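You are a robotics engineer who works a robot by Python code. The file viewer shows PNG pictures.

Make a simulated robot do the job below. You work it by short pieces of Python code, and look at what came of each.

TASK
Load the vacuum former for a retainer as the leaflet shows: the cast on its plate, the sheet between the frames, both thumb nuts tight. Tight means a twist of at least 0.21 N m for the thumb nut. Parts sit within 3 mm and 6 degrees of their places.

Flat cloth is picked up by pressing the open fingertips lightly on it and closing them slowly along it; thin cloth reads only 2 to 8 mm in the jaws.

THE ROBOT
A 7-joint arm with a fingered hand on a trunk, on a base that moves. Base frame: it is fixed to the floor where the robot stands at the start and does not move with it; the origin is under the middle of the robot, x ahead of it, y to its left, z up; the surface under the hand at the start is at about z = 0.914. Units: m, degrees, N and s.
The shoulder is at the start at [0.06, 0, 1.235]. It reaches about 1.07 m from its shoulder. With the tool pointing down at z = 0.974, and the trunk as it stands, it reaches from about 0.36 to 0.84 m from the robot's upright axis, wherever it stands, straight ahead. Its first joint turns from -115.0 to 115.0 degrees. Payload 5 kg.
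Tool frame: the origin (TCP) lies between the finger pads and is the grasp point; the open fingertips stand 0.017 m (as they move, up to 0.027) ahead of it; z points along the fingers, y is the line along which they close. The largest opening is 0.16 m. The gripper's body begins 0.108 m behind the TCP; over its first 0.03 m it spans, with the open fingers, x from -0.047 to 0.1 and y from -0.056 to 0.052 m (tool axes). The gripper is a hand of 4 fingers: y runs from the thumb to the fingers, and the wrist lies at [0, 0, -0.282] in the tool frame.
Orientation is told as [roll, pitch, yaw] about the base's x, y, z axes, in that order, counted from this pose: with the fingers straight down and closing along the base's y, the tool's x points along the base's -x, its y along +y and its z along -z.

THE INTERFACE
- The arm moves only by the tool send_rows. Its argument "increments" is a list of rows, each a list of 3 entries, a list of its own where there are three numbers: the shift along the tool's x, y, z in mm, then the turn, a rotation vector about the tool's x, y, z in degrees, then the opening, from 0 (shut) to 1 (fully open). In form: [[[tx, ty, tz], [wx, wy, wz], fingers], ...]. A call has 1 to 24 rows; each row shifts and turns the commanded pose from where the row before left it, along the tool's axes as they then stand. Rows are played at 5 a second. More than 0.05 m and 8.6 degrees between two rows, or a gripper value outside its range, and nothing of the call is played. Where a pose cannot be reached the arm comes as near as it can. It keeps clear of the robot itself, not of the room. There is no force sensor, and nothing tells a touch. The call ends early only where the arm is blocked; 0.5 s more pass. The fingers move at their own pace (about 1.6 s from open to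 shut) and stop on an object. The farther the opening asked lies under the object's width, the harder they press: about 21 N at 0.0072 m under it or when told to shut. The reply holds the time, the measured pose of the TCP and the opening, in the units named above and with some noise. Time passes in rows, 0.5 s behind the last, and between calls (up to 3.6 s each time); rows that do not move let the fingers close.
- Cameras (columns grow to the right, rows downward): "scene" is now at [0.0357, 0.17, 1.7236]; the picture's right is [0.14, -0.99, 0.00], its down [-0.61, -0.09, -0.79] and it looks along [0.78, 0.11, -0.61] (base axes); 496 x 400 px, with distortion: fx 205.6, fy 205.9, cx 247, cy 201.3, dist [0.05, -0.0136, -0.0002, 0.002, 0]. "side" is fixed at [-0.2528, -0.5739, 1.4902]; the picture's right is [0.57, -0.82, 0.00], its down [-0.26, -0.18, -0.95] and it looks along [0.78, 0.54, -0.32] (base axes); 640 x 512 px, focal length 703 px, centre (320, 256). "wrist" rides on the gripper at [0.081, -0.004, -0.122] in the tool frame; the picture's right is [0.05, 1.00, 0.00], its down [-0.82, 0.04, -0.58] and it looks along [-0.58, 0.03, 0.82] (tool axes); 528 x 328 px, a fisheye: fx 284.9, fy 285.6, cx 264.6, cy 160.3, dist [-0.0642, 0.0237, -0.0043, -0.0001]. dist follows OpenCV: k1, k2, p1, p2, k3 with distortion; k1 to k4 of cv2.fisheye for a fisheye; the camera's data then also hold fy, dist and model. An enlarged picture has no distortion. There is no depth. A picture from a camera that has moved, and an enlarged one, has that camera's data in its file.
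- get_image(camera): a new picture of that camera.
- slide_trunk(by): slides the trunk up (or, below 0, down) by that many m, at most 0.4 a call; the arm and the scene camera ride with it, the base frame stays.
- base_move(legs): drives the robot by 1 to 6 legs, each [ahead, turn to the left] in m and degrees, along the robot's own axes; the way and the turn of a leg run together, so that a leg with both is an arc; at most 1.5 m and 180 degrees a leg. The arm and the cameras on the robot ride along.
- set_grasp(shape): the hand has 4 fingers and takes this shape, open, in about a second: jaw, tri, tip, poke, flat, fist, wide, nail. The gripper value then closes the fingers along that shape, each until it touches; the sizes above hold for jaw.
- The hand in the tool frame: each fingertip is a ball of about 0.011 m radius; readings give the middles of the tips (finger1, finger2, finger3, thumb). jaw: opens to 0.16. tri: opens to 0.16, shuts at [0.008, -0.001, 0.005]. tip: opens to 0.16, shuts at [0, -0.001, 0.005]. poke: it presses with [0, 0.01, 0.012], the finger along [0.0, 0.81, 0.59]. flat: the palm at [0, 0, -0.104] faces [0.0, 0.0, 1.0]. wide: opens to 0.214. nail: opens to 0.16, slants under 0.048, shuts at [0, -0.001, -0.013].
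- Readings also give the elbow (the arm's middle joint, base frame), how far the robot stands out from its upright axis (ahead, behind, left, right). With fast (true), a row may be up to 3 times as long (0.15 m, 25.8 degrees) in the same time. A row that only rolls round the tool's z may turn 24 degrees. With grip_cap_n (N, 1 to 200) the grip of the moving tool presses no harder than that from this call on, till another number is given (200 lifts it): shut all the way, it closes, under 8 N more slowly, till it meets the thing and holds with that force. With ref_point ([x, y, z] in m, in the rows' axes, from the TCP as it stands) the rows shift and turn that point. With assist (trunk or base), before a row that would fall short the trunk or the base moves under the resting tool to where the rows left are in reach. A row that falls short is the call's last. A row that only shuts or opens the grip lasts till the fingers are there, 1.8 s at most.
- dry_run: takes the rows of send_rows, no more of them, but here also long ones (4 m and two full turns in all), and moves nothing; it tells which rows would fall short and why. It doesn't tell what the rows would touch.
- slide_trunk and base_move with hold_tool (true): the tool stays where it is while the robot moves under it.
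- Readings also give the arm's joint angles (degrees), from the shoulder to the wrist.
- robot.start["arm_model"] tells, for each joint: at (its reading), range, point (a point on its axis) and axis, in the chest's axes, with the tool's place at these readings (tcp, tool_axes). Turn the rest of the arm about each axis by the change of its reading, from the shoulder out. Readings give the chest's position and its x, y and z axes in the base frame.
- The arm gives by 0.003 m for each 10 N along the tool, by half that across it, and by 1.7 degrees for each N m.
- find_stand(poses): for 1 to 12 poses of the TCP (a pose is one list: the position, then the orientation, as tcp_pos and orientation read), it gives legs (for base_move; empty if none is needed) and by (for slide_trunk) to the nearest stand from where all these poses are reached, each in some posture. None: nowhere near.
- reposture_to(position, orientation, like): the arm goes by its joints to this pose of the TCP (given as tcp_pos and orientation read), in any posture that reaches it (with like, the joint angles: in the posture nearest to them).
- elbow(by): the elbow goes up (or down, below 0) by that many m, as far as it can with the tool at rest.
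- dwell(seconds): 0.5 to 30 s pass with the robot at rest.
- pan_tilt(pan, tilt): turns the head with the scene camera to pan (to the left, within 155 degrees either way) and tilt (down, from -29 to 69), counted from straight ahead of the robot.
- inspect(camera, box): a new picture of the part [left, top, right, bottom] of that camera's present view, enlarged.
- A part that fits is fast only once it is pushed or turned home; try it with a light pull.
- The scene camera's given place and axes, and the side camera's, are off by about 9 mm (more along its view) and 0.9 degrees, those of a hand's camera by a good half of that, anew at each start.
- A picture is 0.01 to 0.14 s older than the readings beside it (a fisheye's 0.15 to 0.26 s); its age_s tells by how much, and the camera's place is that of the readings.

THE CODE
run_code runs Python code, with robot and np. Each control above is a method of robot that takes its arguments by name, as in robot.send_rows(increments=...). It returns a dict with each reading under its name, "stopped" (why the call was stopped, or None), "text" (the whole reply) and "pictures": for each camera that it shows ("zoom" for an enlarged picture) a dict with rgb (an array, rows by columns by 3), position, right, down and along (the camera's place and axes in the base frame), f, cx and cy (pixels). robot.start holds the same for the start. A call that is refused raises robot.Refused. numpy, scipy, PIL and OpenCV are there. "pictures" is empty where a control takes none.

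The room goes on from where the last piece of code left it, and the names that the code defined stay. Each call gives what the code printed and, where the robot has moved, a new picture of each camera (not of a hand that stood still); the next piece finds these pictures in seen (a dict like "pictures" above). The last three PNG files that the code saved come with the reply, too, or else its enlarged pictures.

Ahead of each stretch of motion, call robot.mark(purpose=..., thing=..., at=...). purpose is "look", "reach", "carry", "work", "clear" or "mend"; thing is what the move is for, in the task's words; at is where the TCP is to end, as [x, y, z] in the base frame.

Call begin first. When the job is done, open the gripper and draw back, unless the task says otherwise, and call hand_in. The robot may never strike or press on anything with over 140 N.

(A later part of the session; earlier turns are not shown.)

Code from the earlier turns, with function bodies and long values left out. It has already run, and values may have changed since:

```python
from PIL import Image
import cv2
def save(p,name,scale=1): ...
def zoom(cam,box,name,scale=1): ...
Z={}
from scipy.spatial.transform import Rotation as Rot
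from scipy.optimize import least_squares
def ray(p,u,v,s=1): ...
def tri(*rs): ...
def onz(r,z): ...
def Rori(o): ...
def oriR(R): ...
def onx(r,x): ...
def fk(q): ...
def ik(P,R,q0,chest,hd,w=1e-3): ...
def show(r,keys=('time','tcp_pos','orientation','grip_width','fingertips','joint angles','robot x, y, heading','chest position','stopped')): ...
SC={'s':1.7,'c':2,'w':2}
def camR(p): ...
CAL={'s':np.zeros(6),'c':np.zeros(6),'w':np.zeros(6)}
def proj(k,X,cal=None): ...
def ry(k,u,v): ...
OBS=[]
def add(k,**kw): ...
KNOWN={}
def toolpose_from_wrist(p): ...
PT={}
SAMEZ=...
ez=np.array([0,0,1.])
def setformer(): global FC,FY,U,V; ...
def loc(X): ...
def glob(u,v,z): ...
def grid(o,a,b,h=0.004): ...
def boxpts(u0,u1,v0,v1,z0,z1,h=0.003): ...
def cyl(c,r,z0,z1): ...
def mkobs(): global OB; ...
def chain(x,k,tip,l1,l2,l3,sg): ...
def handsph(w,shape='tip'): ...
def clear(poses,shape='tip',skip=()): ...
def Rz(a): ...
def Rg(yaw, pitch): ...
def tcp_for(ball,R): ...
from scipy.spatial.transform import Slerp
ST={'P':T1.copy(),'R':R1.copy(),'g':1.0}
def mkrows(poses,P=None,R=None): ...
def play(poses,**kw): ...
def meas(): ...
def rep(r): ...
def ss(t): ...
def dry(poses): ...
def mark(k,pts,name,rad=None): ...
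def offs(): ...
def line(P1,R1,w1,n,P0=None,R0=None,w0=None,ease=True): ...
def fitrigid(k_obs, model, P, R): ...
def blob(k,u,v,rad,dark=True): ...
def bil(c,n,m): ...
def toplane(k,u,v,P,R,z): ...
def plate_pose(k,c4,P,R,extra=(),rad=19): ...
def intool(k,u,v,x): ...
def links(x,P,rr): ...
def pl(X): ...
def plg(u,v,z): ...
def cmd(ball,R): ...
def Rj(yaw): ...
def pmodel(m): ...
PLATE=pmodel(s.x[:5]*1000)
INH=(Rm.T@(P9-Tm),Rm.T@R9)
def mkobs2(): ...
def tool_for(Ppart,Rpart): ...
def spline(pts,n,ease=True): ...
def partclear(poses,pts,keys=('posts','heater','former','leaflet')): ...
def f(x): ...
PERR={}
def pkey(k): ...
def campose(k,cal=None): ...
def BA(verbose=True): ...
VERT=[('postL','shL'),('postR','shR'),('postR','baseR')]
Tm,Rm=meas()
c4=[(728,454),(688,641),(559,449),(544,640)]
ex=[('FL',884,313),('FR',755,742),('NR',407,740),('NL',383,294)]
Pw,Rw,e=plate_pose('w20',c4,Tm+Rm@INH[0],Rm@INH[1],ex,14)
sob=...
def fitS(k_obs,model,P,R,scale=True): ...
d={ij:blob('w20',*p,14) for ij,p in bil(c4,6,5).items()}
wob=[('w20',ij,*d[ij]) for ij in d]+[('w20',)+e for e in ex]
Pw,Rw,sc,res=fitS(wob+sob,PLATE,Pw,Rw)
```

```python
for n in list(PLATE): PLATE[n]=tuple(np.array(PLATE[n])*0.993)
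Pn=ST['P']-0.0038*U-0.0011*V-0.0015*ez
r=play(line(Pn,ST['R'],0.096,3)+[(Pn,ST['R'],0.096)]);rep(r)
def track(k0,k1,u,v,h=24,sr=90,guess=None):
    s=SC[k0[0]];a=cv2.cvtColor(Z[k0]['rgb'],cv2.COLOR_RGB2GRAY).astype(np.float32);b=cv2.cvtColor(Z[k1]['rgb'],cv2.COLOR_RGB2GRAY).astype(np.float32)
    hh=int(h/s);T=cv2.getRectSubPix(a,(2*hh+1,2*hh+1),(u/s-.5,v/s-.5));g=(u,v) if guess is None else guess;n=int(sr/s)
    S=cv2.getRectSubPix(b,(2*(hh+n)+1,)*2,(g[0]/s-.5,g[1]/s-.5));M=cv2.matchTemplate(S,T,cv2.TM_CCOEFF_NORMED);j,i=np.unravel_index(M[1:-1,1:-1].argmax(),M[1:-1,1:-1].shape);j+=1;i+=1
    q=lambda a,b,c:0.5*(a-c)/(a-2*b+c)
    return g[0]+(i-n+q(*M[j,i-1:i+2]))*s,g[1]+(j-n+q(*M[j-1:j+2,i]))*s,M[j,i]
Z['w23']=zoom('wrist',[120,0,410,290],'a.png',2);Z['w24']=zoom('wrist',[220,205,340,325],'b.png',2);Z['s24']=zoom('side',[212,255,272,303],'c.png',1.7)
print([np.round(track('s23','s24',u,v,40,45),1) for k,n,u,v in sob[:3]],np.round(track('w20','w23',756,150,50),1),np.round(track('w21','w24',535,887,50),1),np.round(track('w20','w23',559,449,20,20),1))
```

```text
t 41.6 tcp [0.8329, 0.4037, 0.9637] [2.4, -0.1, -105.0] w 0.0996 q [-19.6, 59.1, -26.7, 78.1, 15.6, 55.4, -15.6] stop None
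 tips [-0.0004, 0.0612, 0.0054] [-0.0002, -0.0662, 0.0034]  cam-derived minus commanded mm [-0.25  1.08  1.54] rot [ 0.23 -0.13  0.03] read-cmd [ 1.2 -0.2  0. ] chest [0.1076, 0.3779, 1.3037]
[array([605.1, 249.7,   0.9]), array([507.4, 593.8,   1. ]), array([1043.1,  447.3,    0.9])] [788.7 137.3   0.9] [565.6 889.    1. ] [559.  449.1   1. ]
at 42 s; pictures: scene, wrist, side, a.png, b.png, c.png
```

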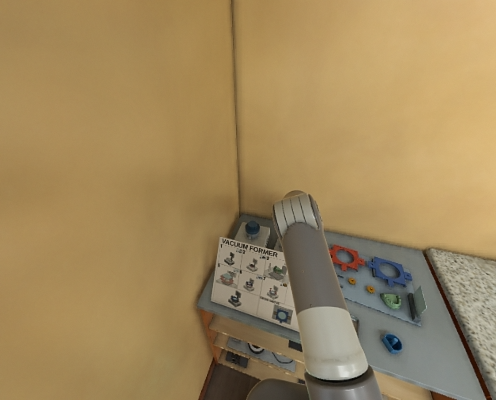

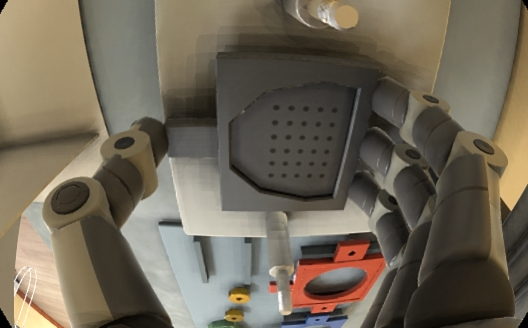

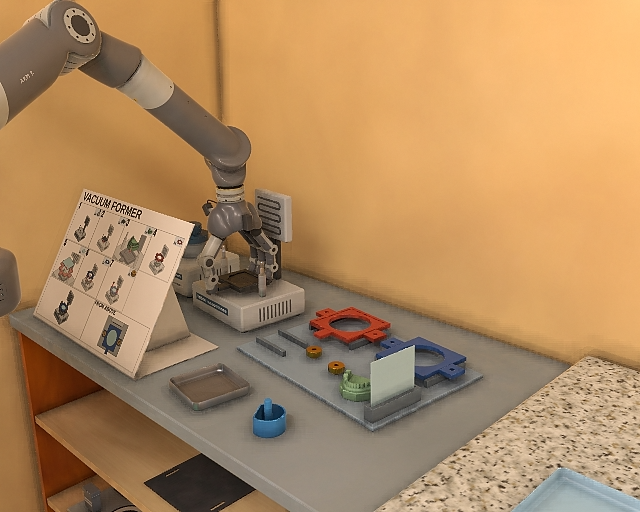

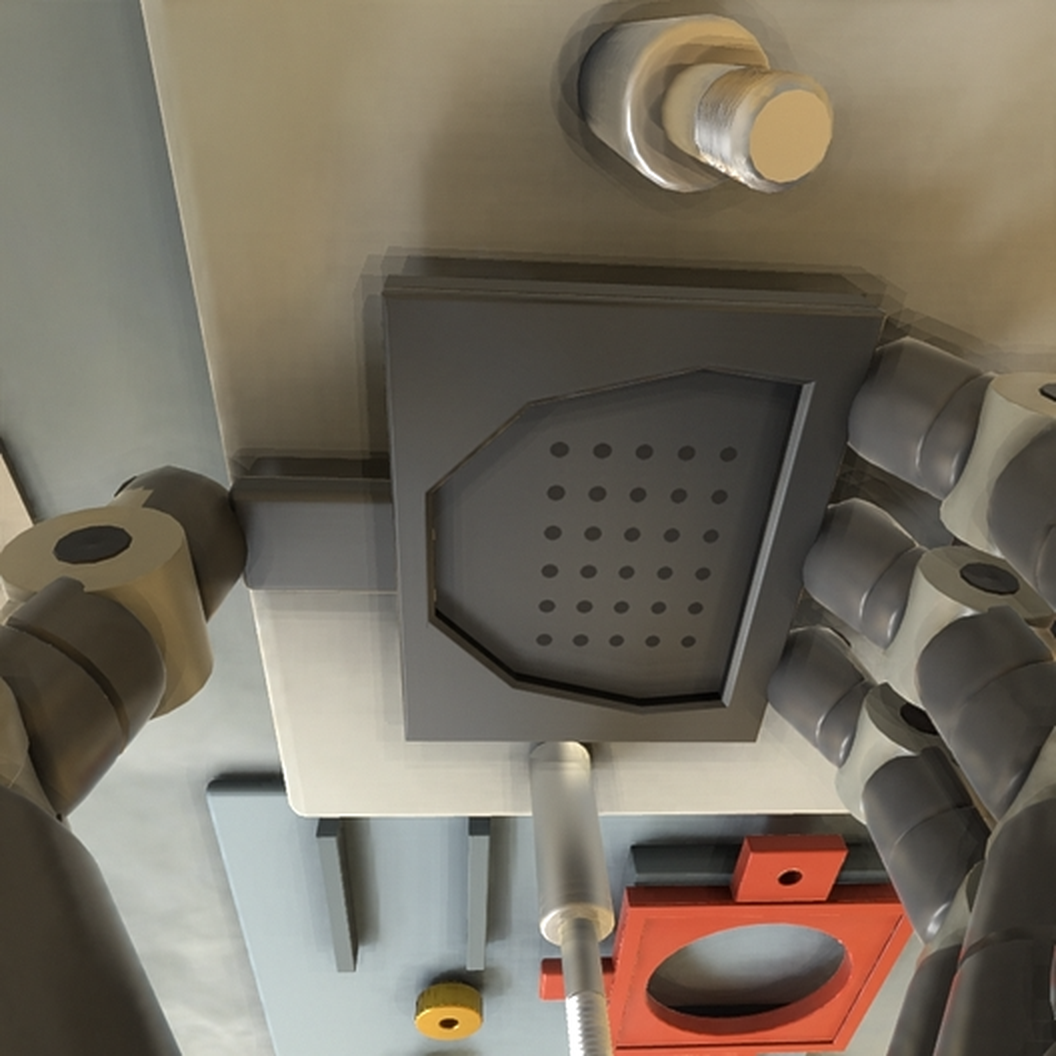

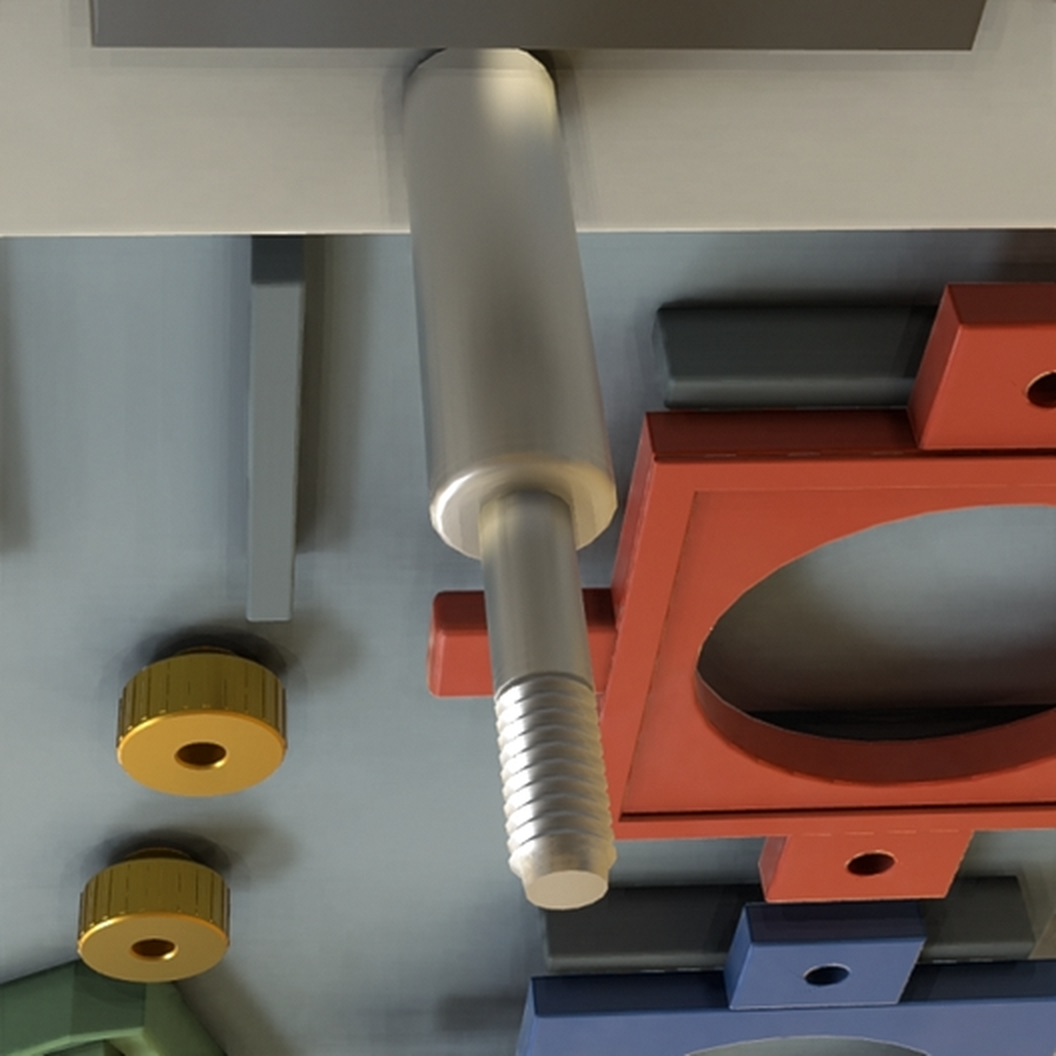

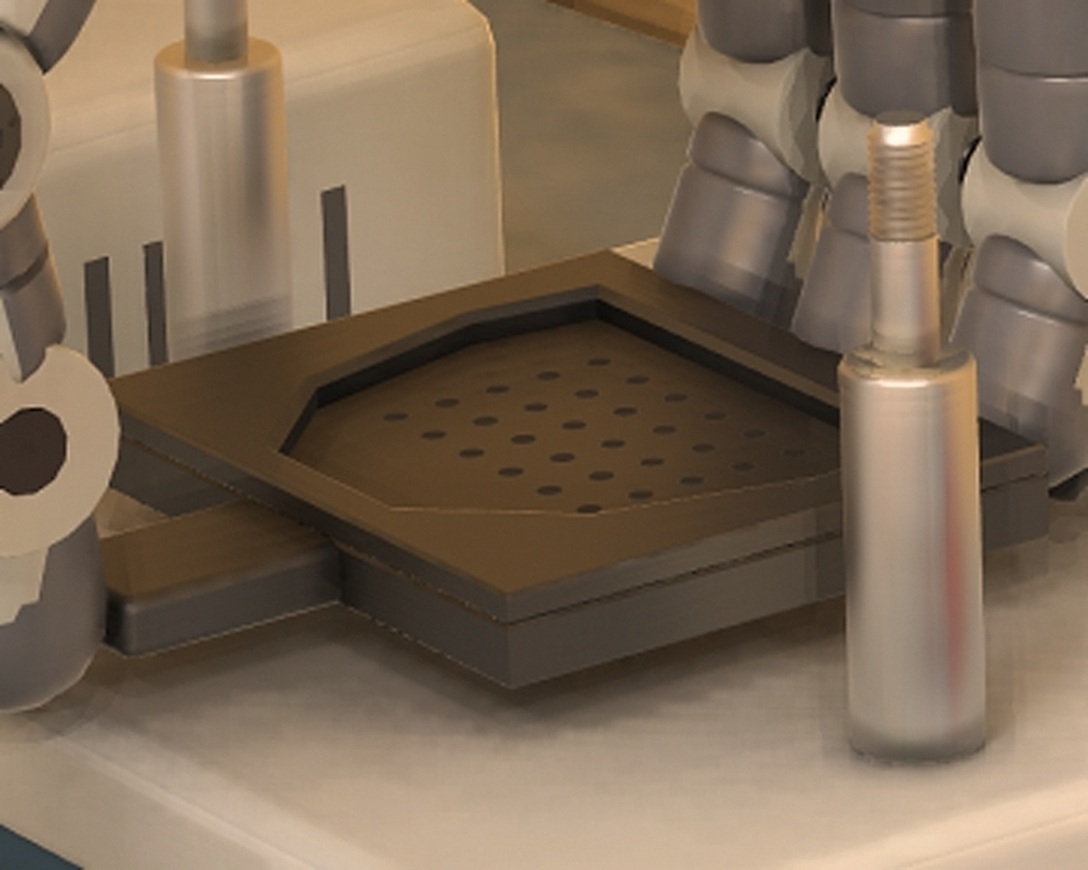

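```python
def moved(stat,held):
    # stat: (old wrist pic, static 3D point, old uv, new uv); held: (side pic, 3D point, old uv, new uv)
    def f(x):
        return np.concatenate([proj(k,X-x)-proj(k,X)-(np.array(b[:2])-a) for k,X,a,b in stat]+[proj(k,X+x)-proj(k,X)-(np.array(b[:2])-a) for k,X,a,b in held])
    s=least_squares(f,np.zeros(3),x_scale=.001);return s.x,s.fun
x,res=moved([('w20',PT['postL'],(756,150),track('w20','w23',756,150,50)),('w21',PT['postR'],(535,887),track('w21','w24',535,887,50))],[('s23',Pw+Rw@np.array(PLATE[n])/1000,(u,v),track('s23','s24',u,v,40,45)) for k,n,u,v in sob[:3]])
print(loc(Pw+x),res.round(1))
```

```text
[ 1.2909  0.4329 20.2705] [ 6.4  2.8  5.9  6.2  6.7 -5.5  5.3 -6.2  7.7 -6.3]
at 42 s; pictures: none, as the robot has not moved
```

```python
Z['w23']=zoom('wrist',[120,0,410,290],'x.png',2);Z['w24']=zoom('wrist',[220,205,340,325],'x.png',2);Z['s24']=zoom('side',[212,255,272,303],'x.png',1.7)
def chk(a,b,c):
    x,res=moved([('w20',PT['postL'],(756,150),track('w20',a,756,150,50,130)),('w21',PT['postR'],(535,887),track('w21',b,535,887,50,130))],[('s23',Pw+Rw@np.array(PLATE[n])/1000,(u,v),track('s23',c,u,v,40,100)) for k,n,u,v in sob[:2]])
    print(loc(Pw+x),res.round(1));return x
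chk('w23','w24','s24');print(offs()[0],Z['w23']['age_s'])
```

```text
[ 1.4065  0.3812 20.3564] [ 4.7  1.8  4.3  4.6  7.7 -6.2  6.3 -7. ]
[-0.0003  0.0011  0.0015] 0.222
at 42 s; pictures: x.png
```

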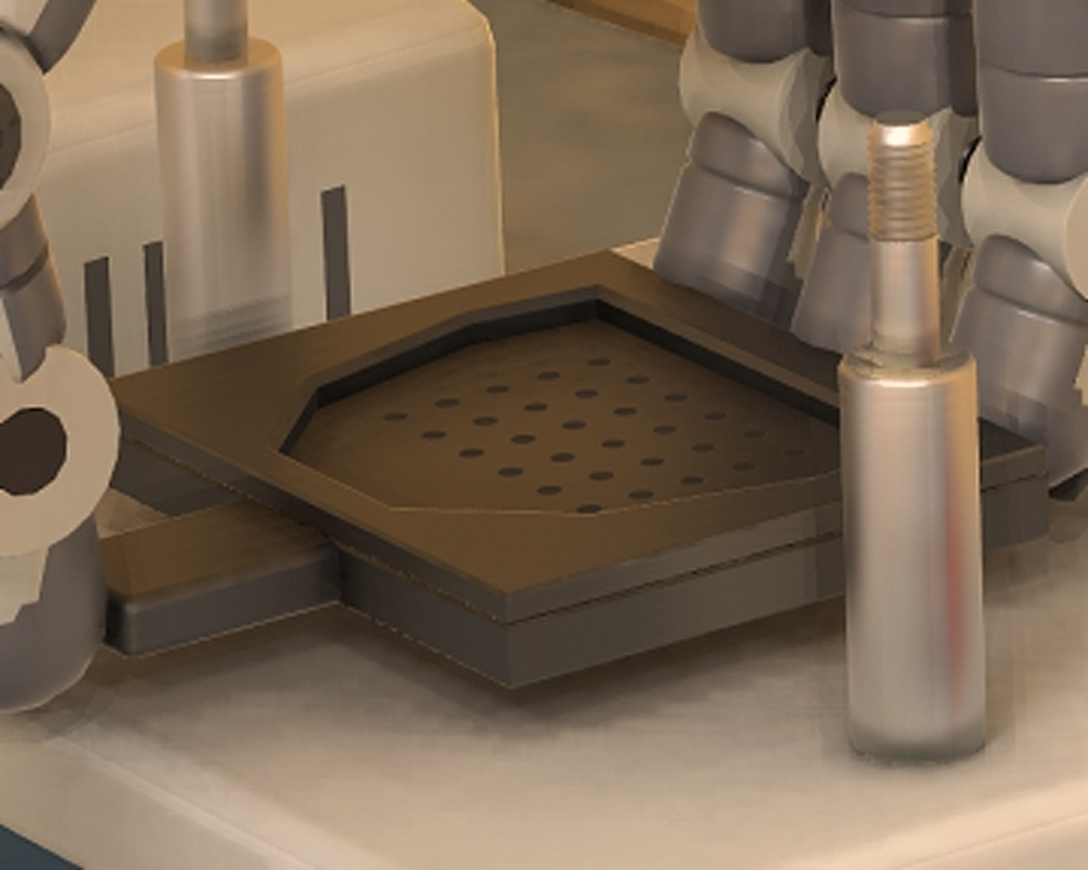

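```python
r=robot.dwell(seconds=0.5);rep(r)
Z['w25']=zoom('wrist',[120,0,410,290],'x.png',2);Z['w26']=zoom('wrist',[220,205,340,325],'x.png',2);Z['s25']=zoom('side',[212,255,272,303],'x.png',1.7)
x=chk('w25','w26','s25')
new=[('postL','w25')+track('w20','w25',756,150,50,130)[:2]]
for n,k,u,v in list(OBS):
    if k=='w21' and n!='redHL':
        t=track('w21','w26',u,v,40,100);print(n,np.round(t,1))
        if t[2]>.85: new.append((n,'w26')+t[:2])
OBS+=new
BA();setformer();mkobs2()
d={ij:blob('w25',*p,14) for ij,p in bil(c4,6,5).items()}
wob=[('w25',ij,*d[ij]) for ij in d]+[('w25',)+e for e in ex]
sob2=[('s25',n)+track('s23','s25',u,v,30,60,(u-19,v+20))[:2] for k,n,u,v in sob[:3]]
for ob,sc_ in((wob,False),(wob+sob2,True)):
    P10,R10,sc,res=fitS(ob,PLATE,Pw+x,Rw,sc_);print(loc(P10),Rot.from_matrix(Rz(FY).T@R10).as_euler('xyz',degrees=True),sc,res[-11:].round(1))
```

```text
t 42.1 tcp [0.833, 0.4037, 0.9638] [2.3, -0.1, -105.0] w 0.0996 q [-19.6, 59.1, -26.7, 78.0, 15.6, 55.4, -15.6] stop None
 tips [-0.0004, 0.0612, 0.0054] [-0.0002, -0.0662, 0.0034]  cam-derived minus commanded mm [-0.11  1.07  1.55] rot [ 0.23 -0.11  0.02] read-cmd [ 1.3 -0.2  0.1] chest [0.1076, 0.3779, 1.3037]
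[ 0.1332  0.7706 19.8828] [ 0.7 -1.1 -0.8  1.3 -0.2 -1.2 -0.8 -1.3]
postR [588.7 901.5   0.9]
shR [543.8 525.1   1. ]
baseR [497.8  93.5   1. ]
nut1 [210.5 760.6   1. ]
nut2 [163.  952.8   1. ]
redHR [878.9 868.4   1. ]
bluHL [833.4 979.2   1. ]
redNL [667.  466.6   0.8]
s [ 3.1452 -3.7732  0.4323] [ 0.3495 -0.3946  0.0353]
c [  7.0498  -3.6063 -13.8324] [-0.4728 -0.5038 -0.0579]
w [-2.5747  4.2564  0.889 ] [0.2332 0.0895 0.2786]
rms 2.053961761350961 [('plNL', 'c2', array([ 1. , -3.8])), ('baseR', 's1', array([1.2, 4.6])), ('bluNL', 'w17', array([3.5, 1.3]))]
pose errs [[0.0, -0.1, -0.0, 0.2, -0.2, 0.0], [0.0, 0.1, -0.0, -0.4, -0.0, -0.0], [0.0, 0.2, 0.1, -0.2, 0.8, -0.3], [-0.1, -0.3, -0.3, 0.2, -1.1, 3.1], [-0.2, 0.4, 0.1, -0.1, -2.6, 7.6], [-0.4, 1.9, -1.3, 0.1, 7.2, -4.9], [1.0, -0.4, 0.8, 1.2, 0.1, -0.9], [-0.1, -0.5, 0.2, -0.8, -0.6, -0.8]]
[ 0.2036  0.4995 19.3467] [-0.1752 -0.2099 -0.0705] 1.0 [ 0.2 -0.2  1.   1.4  1.   0.1 -0.6  0.7  0.3  0.6  0. ]
[ 0.3394  0.0452 18.0168] [-2.5049  0.2501  0.0102] 0.9960911390482019 [  0.9   4.6   3.9   0.6  17.8 -13.5   5.4  -3.    3.5  -1.1  -0. ]
at 42 s; pictures: scene, wrist, side, x.png
```

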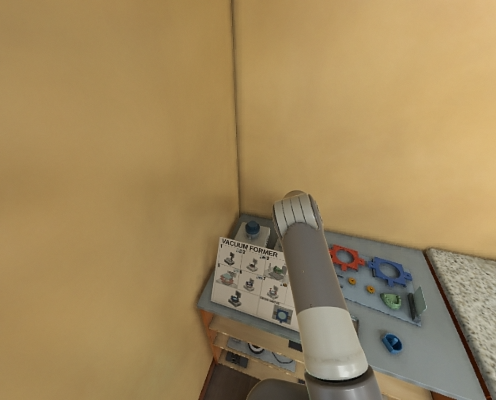

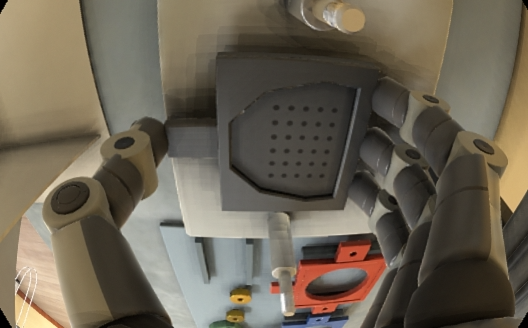

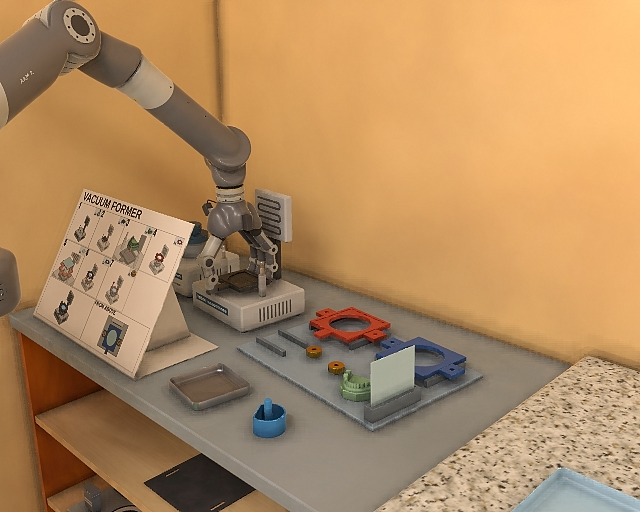

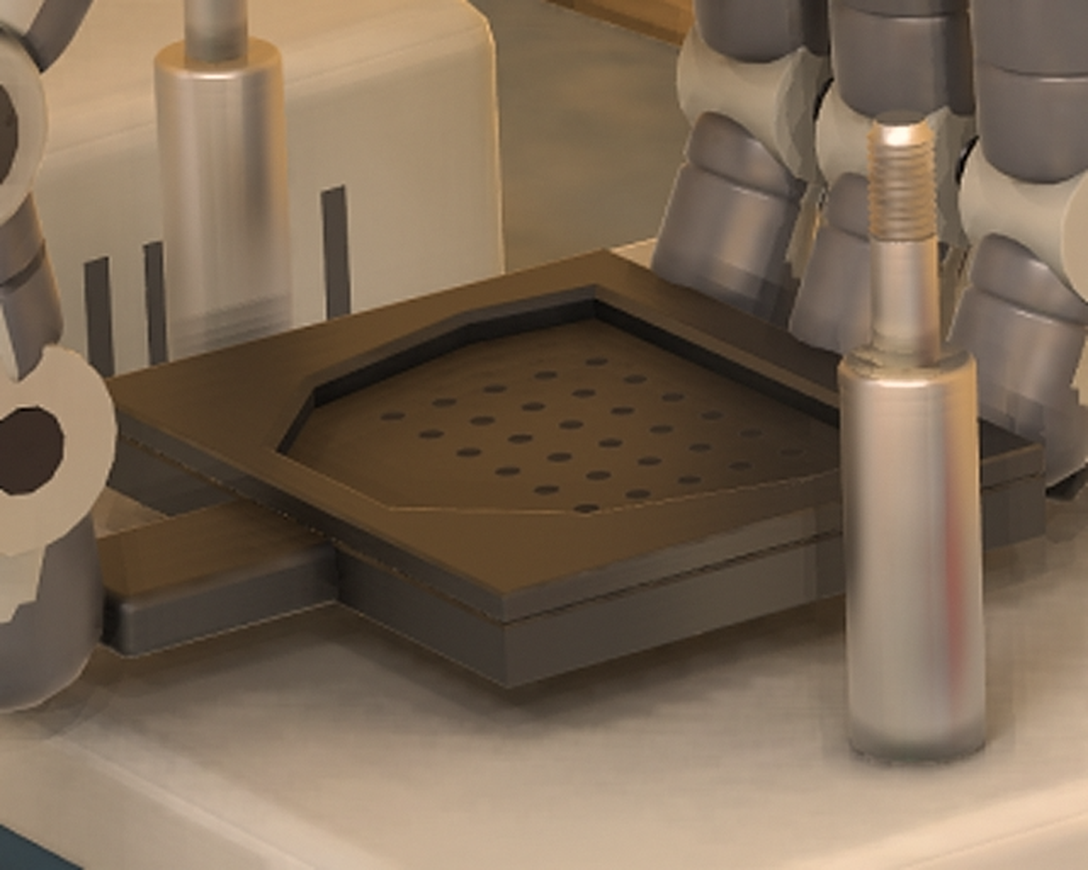

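```python
Pn=ST['P']-0.0005*V-0.005*ez
r=play([(ST['P']-0.0005*V-0.0006*ez,ST['R'],0.096)]+line(Pn,ST['R'],0.096,3,P0=ST['P']-0.0005*V-0.0006*ez,ease=False));r=robot.dwell(seconds=0.5);rep(r)
Z['w27']=zoom('wrist',[120,0,410,290],'a.png',2);Z['s26']=zoom('side',[212,255,272,303],'b.png',1.7)
print([np.round(track('s25','s26',u,v,30,70),1) for u,v in [(602,249),(505,593),(1040,447),(130,620)]],np.round(track('w25','w27',559,449,20,20),1),np.round(track('w25','w27',728,454,20,20),1))
```

```text
t 43.8 tcp [0.8328, 0.4033, 0.9592] [2.3, 0.0, -105.0] w 0.0996 q [-19.4, 59.6, -26.5, 78.0, 15.8, 54.9, -15.6] stop None
 tips [0.0004, 0.0601, 0.0058] [-0.0002, -0.0662, 0.0034]  cam-derived minus commanded mm [1.23 0.13 0.5 ] rot [ 0.27 -0.1   0.05] read-cmd [ 1.2 -0.1  0.5] chest [0.1076, 0.378, 1.3037]
[array([608.8, 289.9,   0.8]), array([513.1, 638.1,   0.9]), array([1046.7,  490.6,    1. ]), array([137.9, 664.2,   1. ])] [558.3 448.8   1. ] [727.4 453.6   1. ]
at 44 s; pictures: scene, wrist, side, a.png, b.png
```

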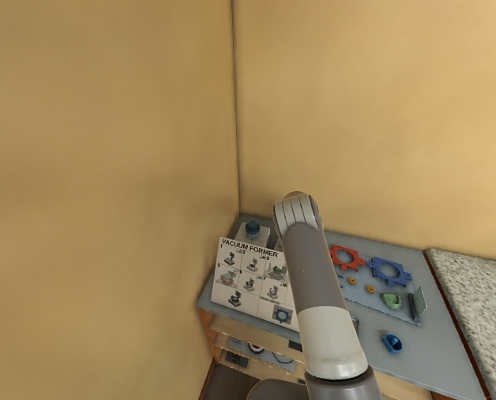

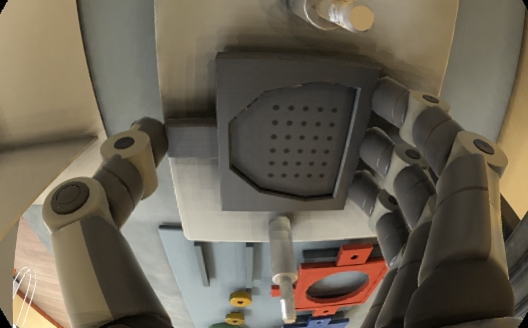

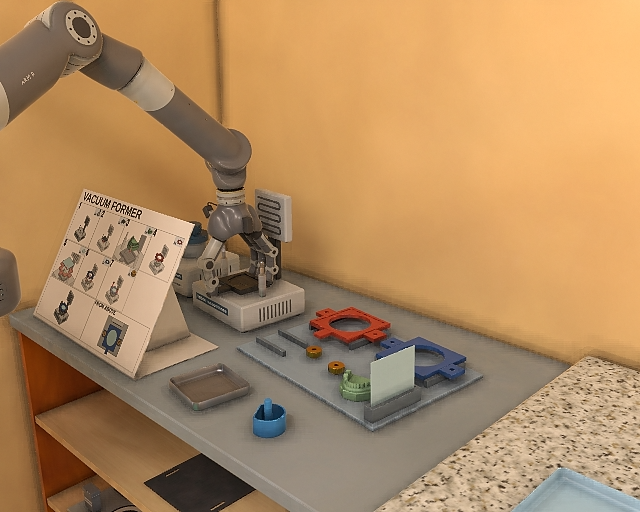

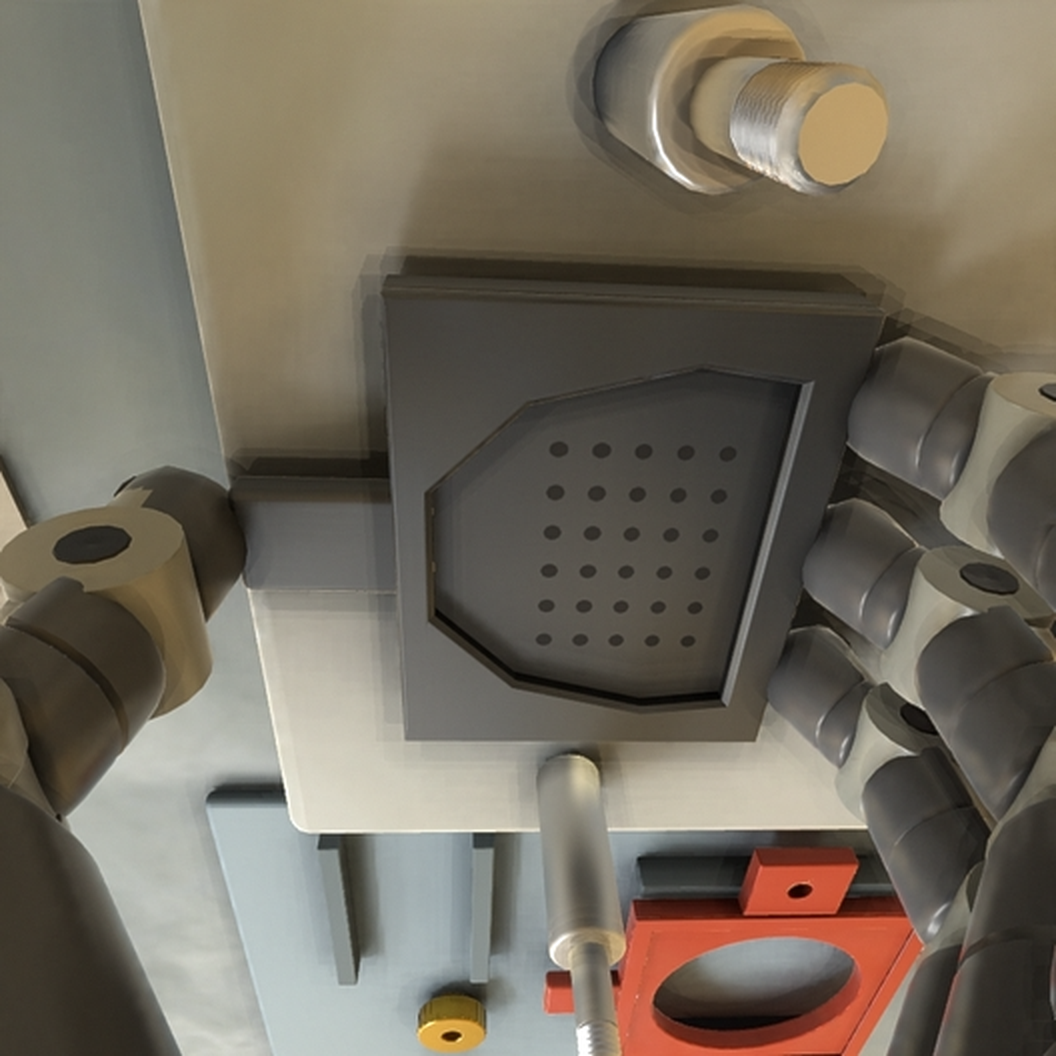

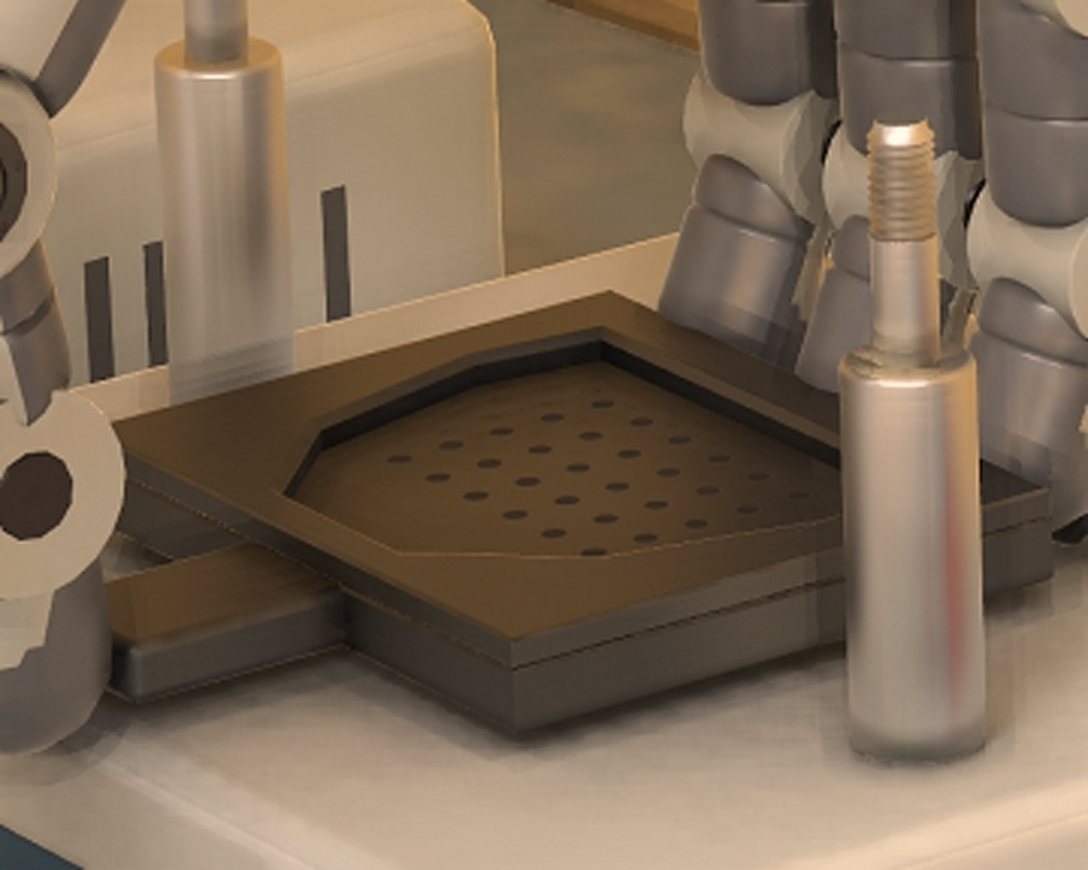

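```python
Z['s27']=zoom('side',[330,362,390,410],'a.png',1.7)
Z['c11']=zoom('scene',[372,282,412,316],'b.png',2)
im=Image.fromarray(Z['w2']['rgb']).crop((230,115,390,255)).resize((1120,980),Image.BICUBIC);im.save('c.png')
```

```text
at 44 s; pictures: a.png, b.png, c.png
```

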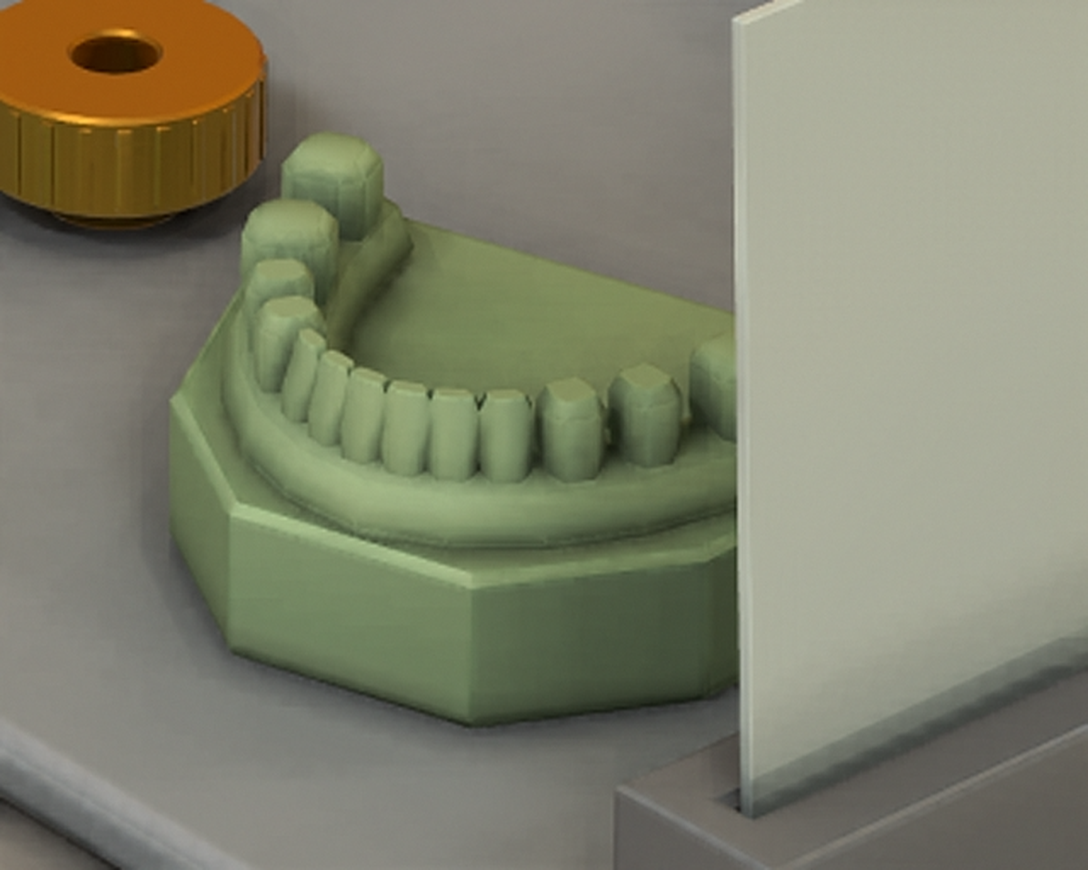

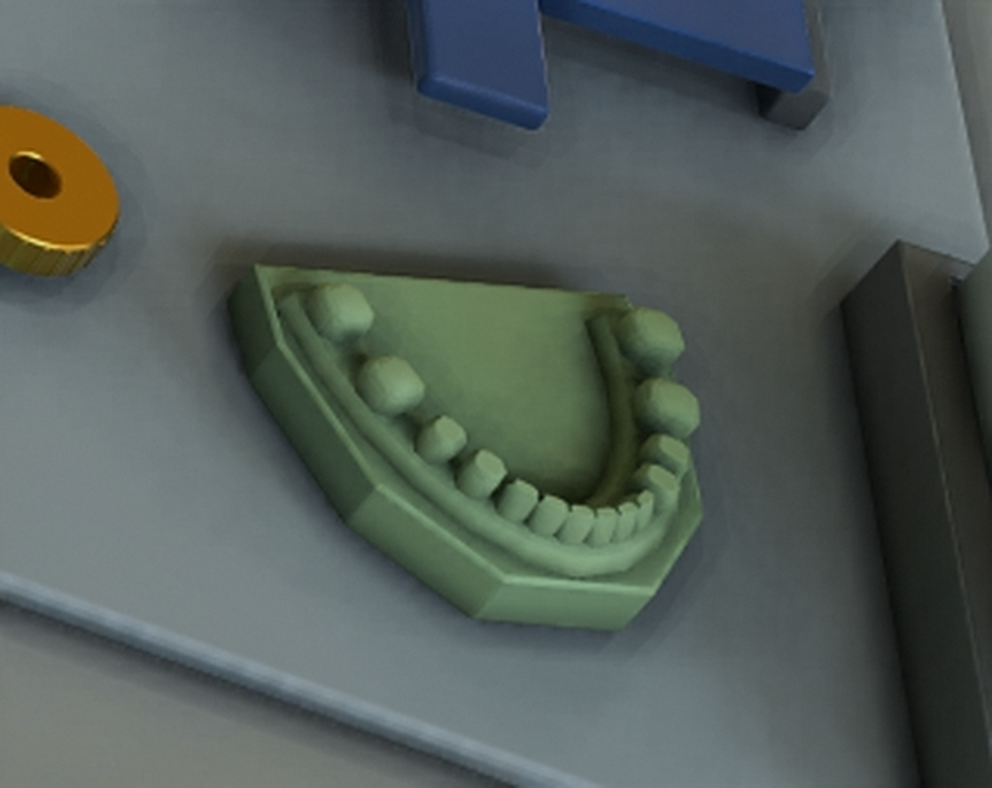

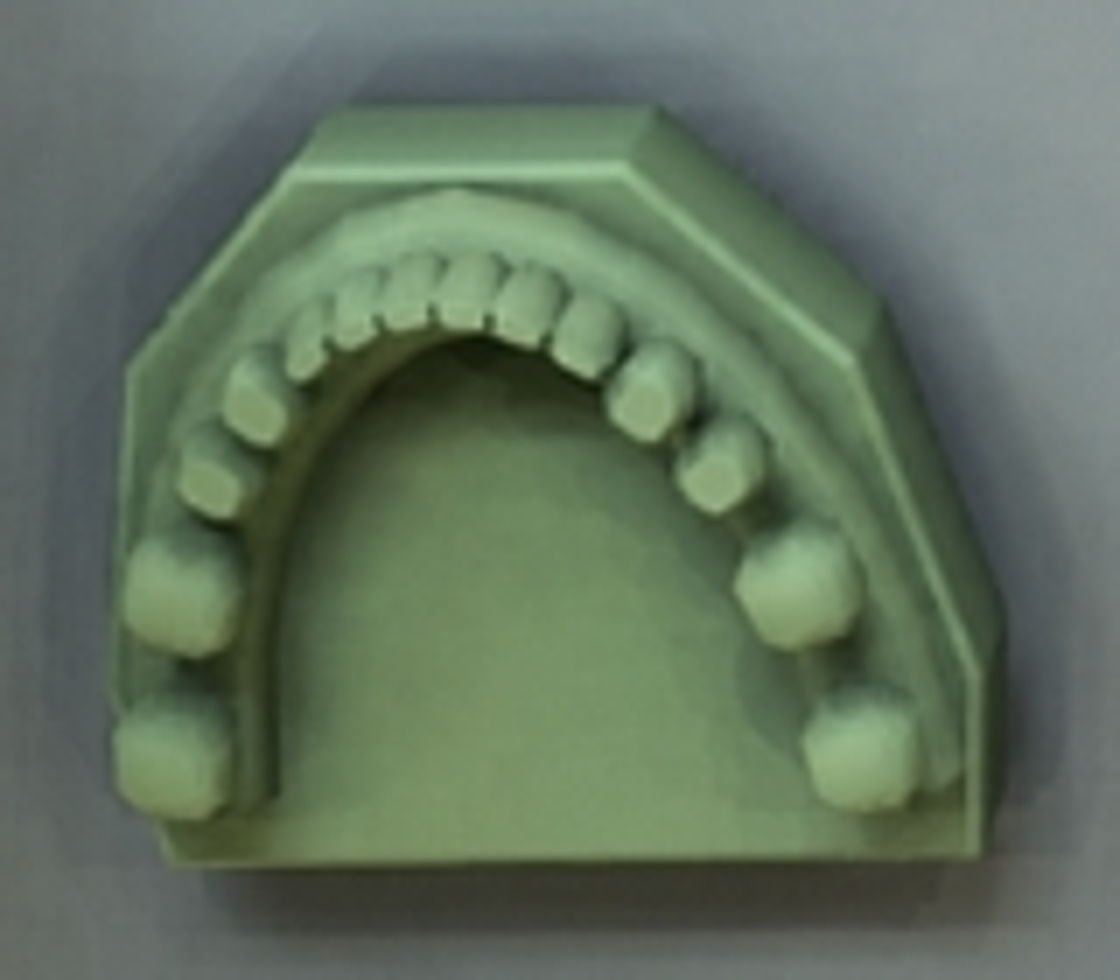

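```python
cw=lambda x,y:((230+x/7)*2,(115+y/7)*2)
add('w2',cFL=cw(628,163),cFLb=cw(655,103),cFR=cw(290,172),cFRb=cw(333,104),cML=cw(856,358),cMLb=cw(882,297),cMR=cw(128,368),cWL=cw(980,670),cBL=cw(980,858),cBR=cw(170,865))
add('s27',cFL=(232,516),cFLb=(229,651),cFR=(472,588),cFRb=(474,725),cML=(171,402),cMLb=(171,535),cMR=(707,562),nut2=(116,51),sheetNT=(740,19))
add('c11',cFL=(503,583),cFLb=(476,617),cFR=(651,593),cFRb=(624,629),cML=(375,488),cMLb=(348,522),cWL=(276,344),cBL=(256,266),cBR=(627,297),cMR=(701,516),nut2=(35,174))
SAMEZ+=[['cFL','cFR','cML','cMR','cWL'],['cFLb','cFRb','cMLb'],['cBL','cBR']]
BA();setformer();mkobs2()
vb=PT['cBL']-PT['cBR'];yc=np.degrees(np.arctan2(-vb[0],vb[1]));CC=(PT['cBL']+PT['cBR']+PT['cFL']+PT['cFR'])/4;CC[2]=PT['cFLb'][2]
print(CC,yc)
for n in ['cFL','cFR','cML','cMR','cWL','cBL','cBR','cFLb','nut2','sheetNT','sheetFT','bluNL','bluNR']: print(n,(Rz(yc).T@(PT[n]-CC)*1000).round(1))
print('blue handle end',[(Rz(yc).T@(onz(ry('c11',*p),PT['bluNL'][2])-CC)*1000).round(1) for p in [(424,75),(547,112)]])
print('molar top',(Rz(yc).T@(tri(ry('s27',333,148),ry('c11',345,308))[0]-CC)*1000).round(1))
```

```text
s [ 3.792  -3.6399  0.762 ] [ 0.357  -0.4235  0.0474]
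c [  6.788   -3.7253 -14.2404] [-0.4734 -0.5005 -0.0403]
w [-2.5279  4.0795  0.6374] [0.2319 0.0931 0.3065]
rms 1.9913729555984978 [('plNL', 'c2', array([ 1.1, -3.8])), ('baseR', 's1', array([1.2, 4.6])), ('bluNL', 'w17', array([3.4, 1.4]))]
pose errs [[0.0, -0.1, 0.0, 0.2, -0.2, -0.1], [-0.0, 0.0, -0.0, -0.1, 0.0, 0.3], [0.0, 0.1, -0.0, -0.3, -0.1, -0.2], [0.1, 0.1, -0.0, -0.0, 0.9, -0.0], [-0.0, -0.4, -0.3, -0.1, -1.1, 3.2], [-0.2, 0.4, 0.1, -0.1, -2.8, 7.7], [-0.5, 2.1, -1.2, 0.1, 7.0, -5.3], [0.9, -0.4, 0.9, 1.3, 0.1, -1.1], [-0.1, -0.5, 0.2, -0.7, -0.6, -1.0]]
[ 0.6704 -0.0092  0.8912] 2.549663476879048
cFL [-29.2  12.9  13.8]
cFR [-28.9 -12.9  13.9]
cML [-13.4  28.9  13.9]
cMR [-13.1 -28.8  13.8]
cWL [13.3 36.  13.8]
cBL [29.1 33.9 14.2]
cBR [ 29.1 -33.9  14.2]
cFLb [-29.6  12.6   0. ]
nut2 [43.8 69.7 15.2]
sheetNT [-64.1 -58.3  99.4]
sheetFT [ 31.5 -89.   98.8]
bluNL [112.   25.2  20.3]
bluNR [ 76.3 -86.6  20.8]
blue handle end [array([ 69.1, -10.9,  20.3]), array([ 63.2, -31.5,  20.3])]
molar top [14.5 28.2 28. ]
at 44 s; pictures: none, as the robot has not moved
```

```python
def chain(x,k,tip,l1,l2,l3,sg):
    sl=np.interp(abs(tip[0]),[.01,.06,.075,.092],[.009,.008,0,-.004])
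    dip=np.array([tip[0]+sg*sl,tip[1]-np.sqrt(l3*l3-sl*sl)]);k=np.array(k);d=np.linalg.norm(dip-k);e=(dip-k)/d
    a=min(l1,(l1*l1-l2*l2+d*d)/(2*d));h=np.sqrt(l1*l1-a*a);pip=k+a*e+sg*h*np.array([e[1],-e[0]])
    P=[k,pip,dip,np.array(tip)];out=[]
    for i in range(3):
        for t in np.linspace(0,1,7): out.append([x,*(P[i]*(1-t)+P[i+1]*t)])
    return np.array(out)
print(chain(0,(.036,-.109),(.061,.006),.061,.04,.028,1)[[7,14]])
l0=loc(ST['P']);print(l0)
Rc=Rj(yc);Pc=CC+np.array([0,0,.012])-Rc@np.array([0,-.0015,.006])
Pcpre=Pc+0.04*ez
A=[(ST['P']-0.001*ez,ST['R'],0.096),(ST['P']-0.001*ez,ST['R'],0.106),(ST['P']-0.001*ez,ST['R'],0.116)]
lc=loc(Pcpre)
pts,t=spline([l0,l0+[-2,0,6],l0+[-10,0,14],l0+[-24,-4,40],[-42,-22,95],[-48,-75,110],[-55,-200,100],[lc[0]+3,lc[1]+50,55],[lc[0],lc[1]+4,lc[2]+16],lc],40,ease=False)
pts=np.vstack([l0+[-2,0,6],l0+[-10,0,14],l0+[-21,-3,33],pts[[3,5,7,9,12,15,18,21,24,27,30,33,35,37,38,39]]])
Rs=Slerp([0,1],Rot.from_matrix([ST['R'],Rc]));n=len(pts)
B=[(glob(*p),Rs(ss((i-4)/(n-7))).as_matrix(),0.116+(0.072-0.116)*ss((i-6)/(n-9))) for i,p in enumerate(pts)]
print(pts.round(0).tolist());print(clear(A+B,'jaw'));dry(A+B)
```

```text
[[ 0.      0.0733 -0.0607]
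 [ 0.      0.0685 -0.021 ]]
[-13.7005   0.4649  13.8259]
[[-16.0, 0.0, 20.0], [-24.0, 0.0, 28.0], [-35.0, -3.0, 47.0], [-39.0, -5.0, 60.0], [-41.0, -16.0, 88.0], [-44.0, -34.0, 101.0], [-47.0, -62.0, 109.0], [-50.0, -103.0, 109.0], [-53.0, -143.0, 106.0], [-55.0, -184.0, 102.0], [-56.0, -224.0, 97.0], [-56.0, -266.0, 90.0], [-57.0, -306.0, 82.0], [-57.0, -346.0, 71.0], [-58.0, -383.0, 58.0], [-59.0, -408.0, 46.0], [-61.0, -430.0, 28.0], [-61.0, -436.0, 18.0], [-61.0, -439.0, 4.0]]
{'leaflet': (np.float64(30.8), 10, (0, -78, -63)), 'heater': (np.float64(8.8), 2, (0, 74, -62)), 'posts': (np.float64(20.1), 10, (30, 67, 6)), 'former': (np.float64(-5.1), 0, (0, -60, 4)), 'sheet': (np.float64(41.6), 21, (0, -70, -53))}
max step 41.72125742352452 2.2073136750357887 22
every row is in reach
fingertips at the last pose, as now bent (base frame): [[0.731, 0.023, 0.943], [0.731, -0.007, 0.942], [0.732, -0.037, 0.942], [0.605, -0.012, 0.944]]
at 44 s; pictures: scene, wrist, side
```

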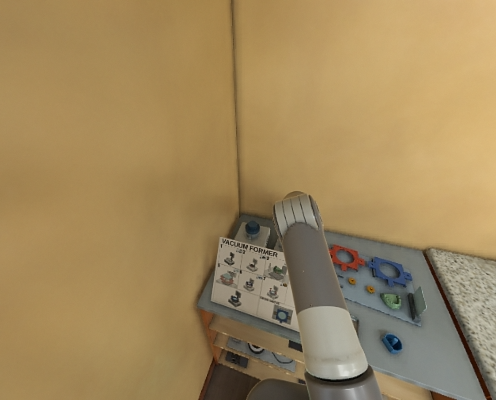

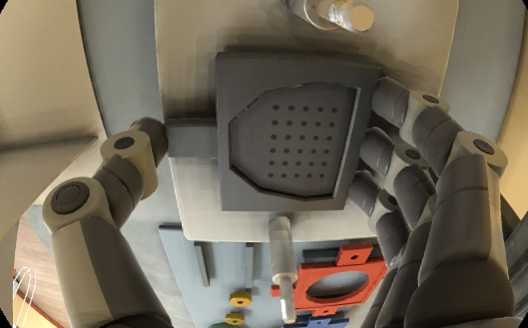

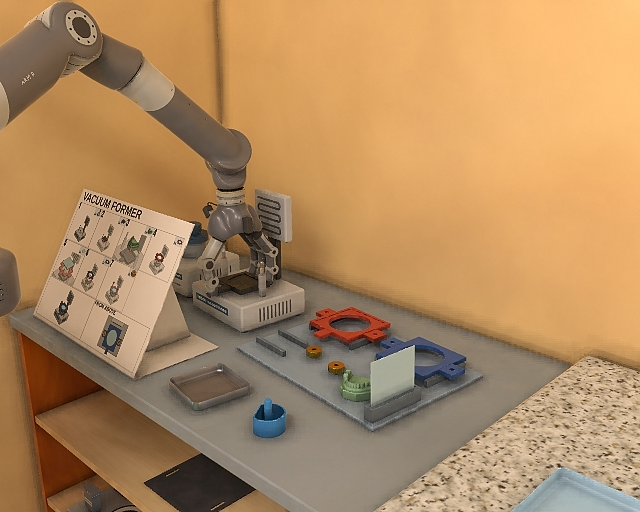

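```python
A=[(ST['P']-0.0005*ez,ST['R'],0.106),(ST['P']-0.0005*ez,ST['R'],0.116)]
robot.mark(purpose='clear',thing='plate',at=B[2][0].round(4).tolist())
r=play(A);show(r,('time','grip_width'))
robot.mark(purpose='reach',thing='cast',at=Pc.round(4).tolist())
r=play(B);r=robot.dwell(seconds=0.5);rep(r);print(r['fingertips'])
Z['w28']=zoom('wrist',[175,0,375,200],'a.png',2);Z['s28']=zoom('side',[212,255,272,303],'b.png',1.7);Z['s29']=zoom('side',[300,290,425,410],'c.png',1.7)
```

```text
time 45.4
grip_width 0.1152
t 50.2 tcp [0.6713, -0.0108, 0.9479] [0.1, 0.2, -87.5] w 0.0718 q [23.6, 57.5, -20.8, 81.9, 11.2, 52.9, -70.4] stop None
 tips [0.0006, 0.0471, 0.006] [-0.0005, -0.0488, 0.0037]  cam-derived minus commanded mm [ 1.6  -0.31 -0.36] rot [ 0.24  0.09 -0.08] read-cmd [-0.6 -1.7 -1.3] chest [0.1075, 0.3776, 1.304]
[[0.0305, 0.0472, 0.0063], [0.0006, 0.0471, 0.006], [-0.0301, 0.0457, 0.0058], [-0.0005, -0.0488, 0.0037]]
at 50 s; pictures: scene, wrist, side, a.png, b.png, c.png
```

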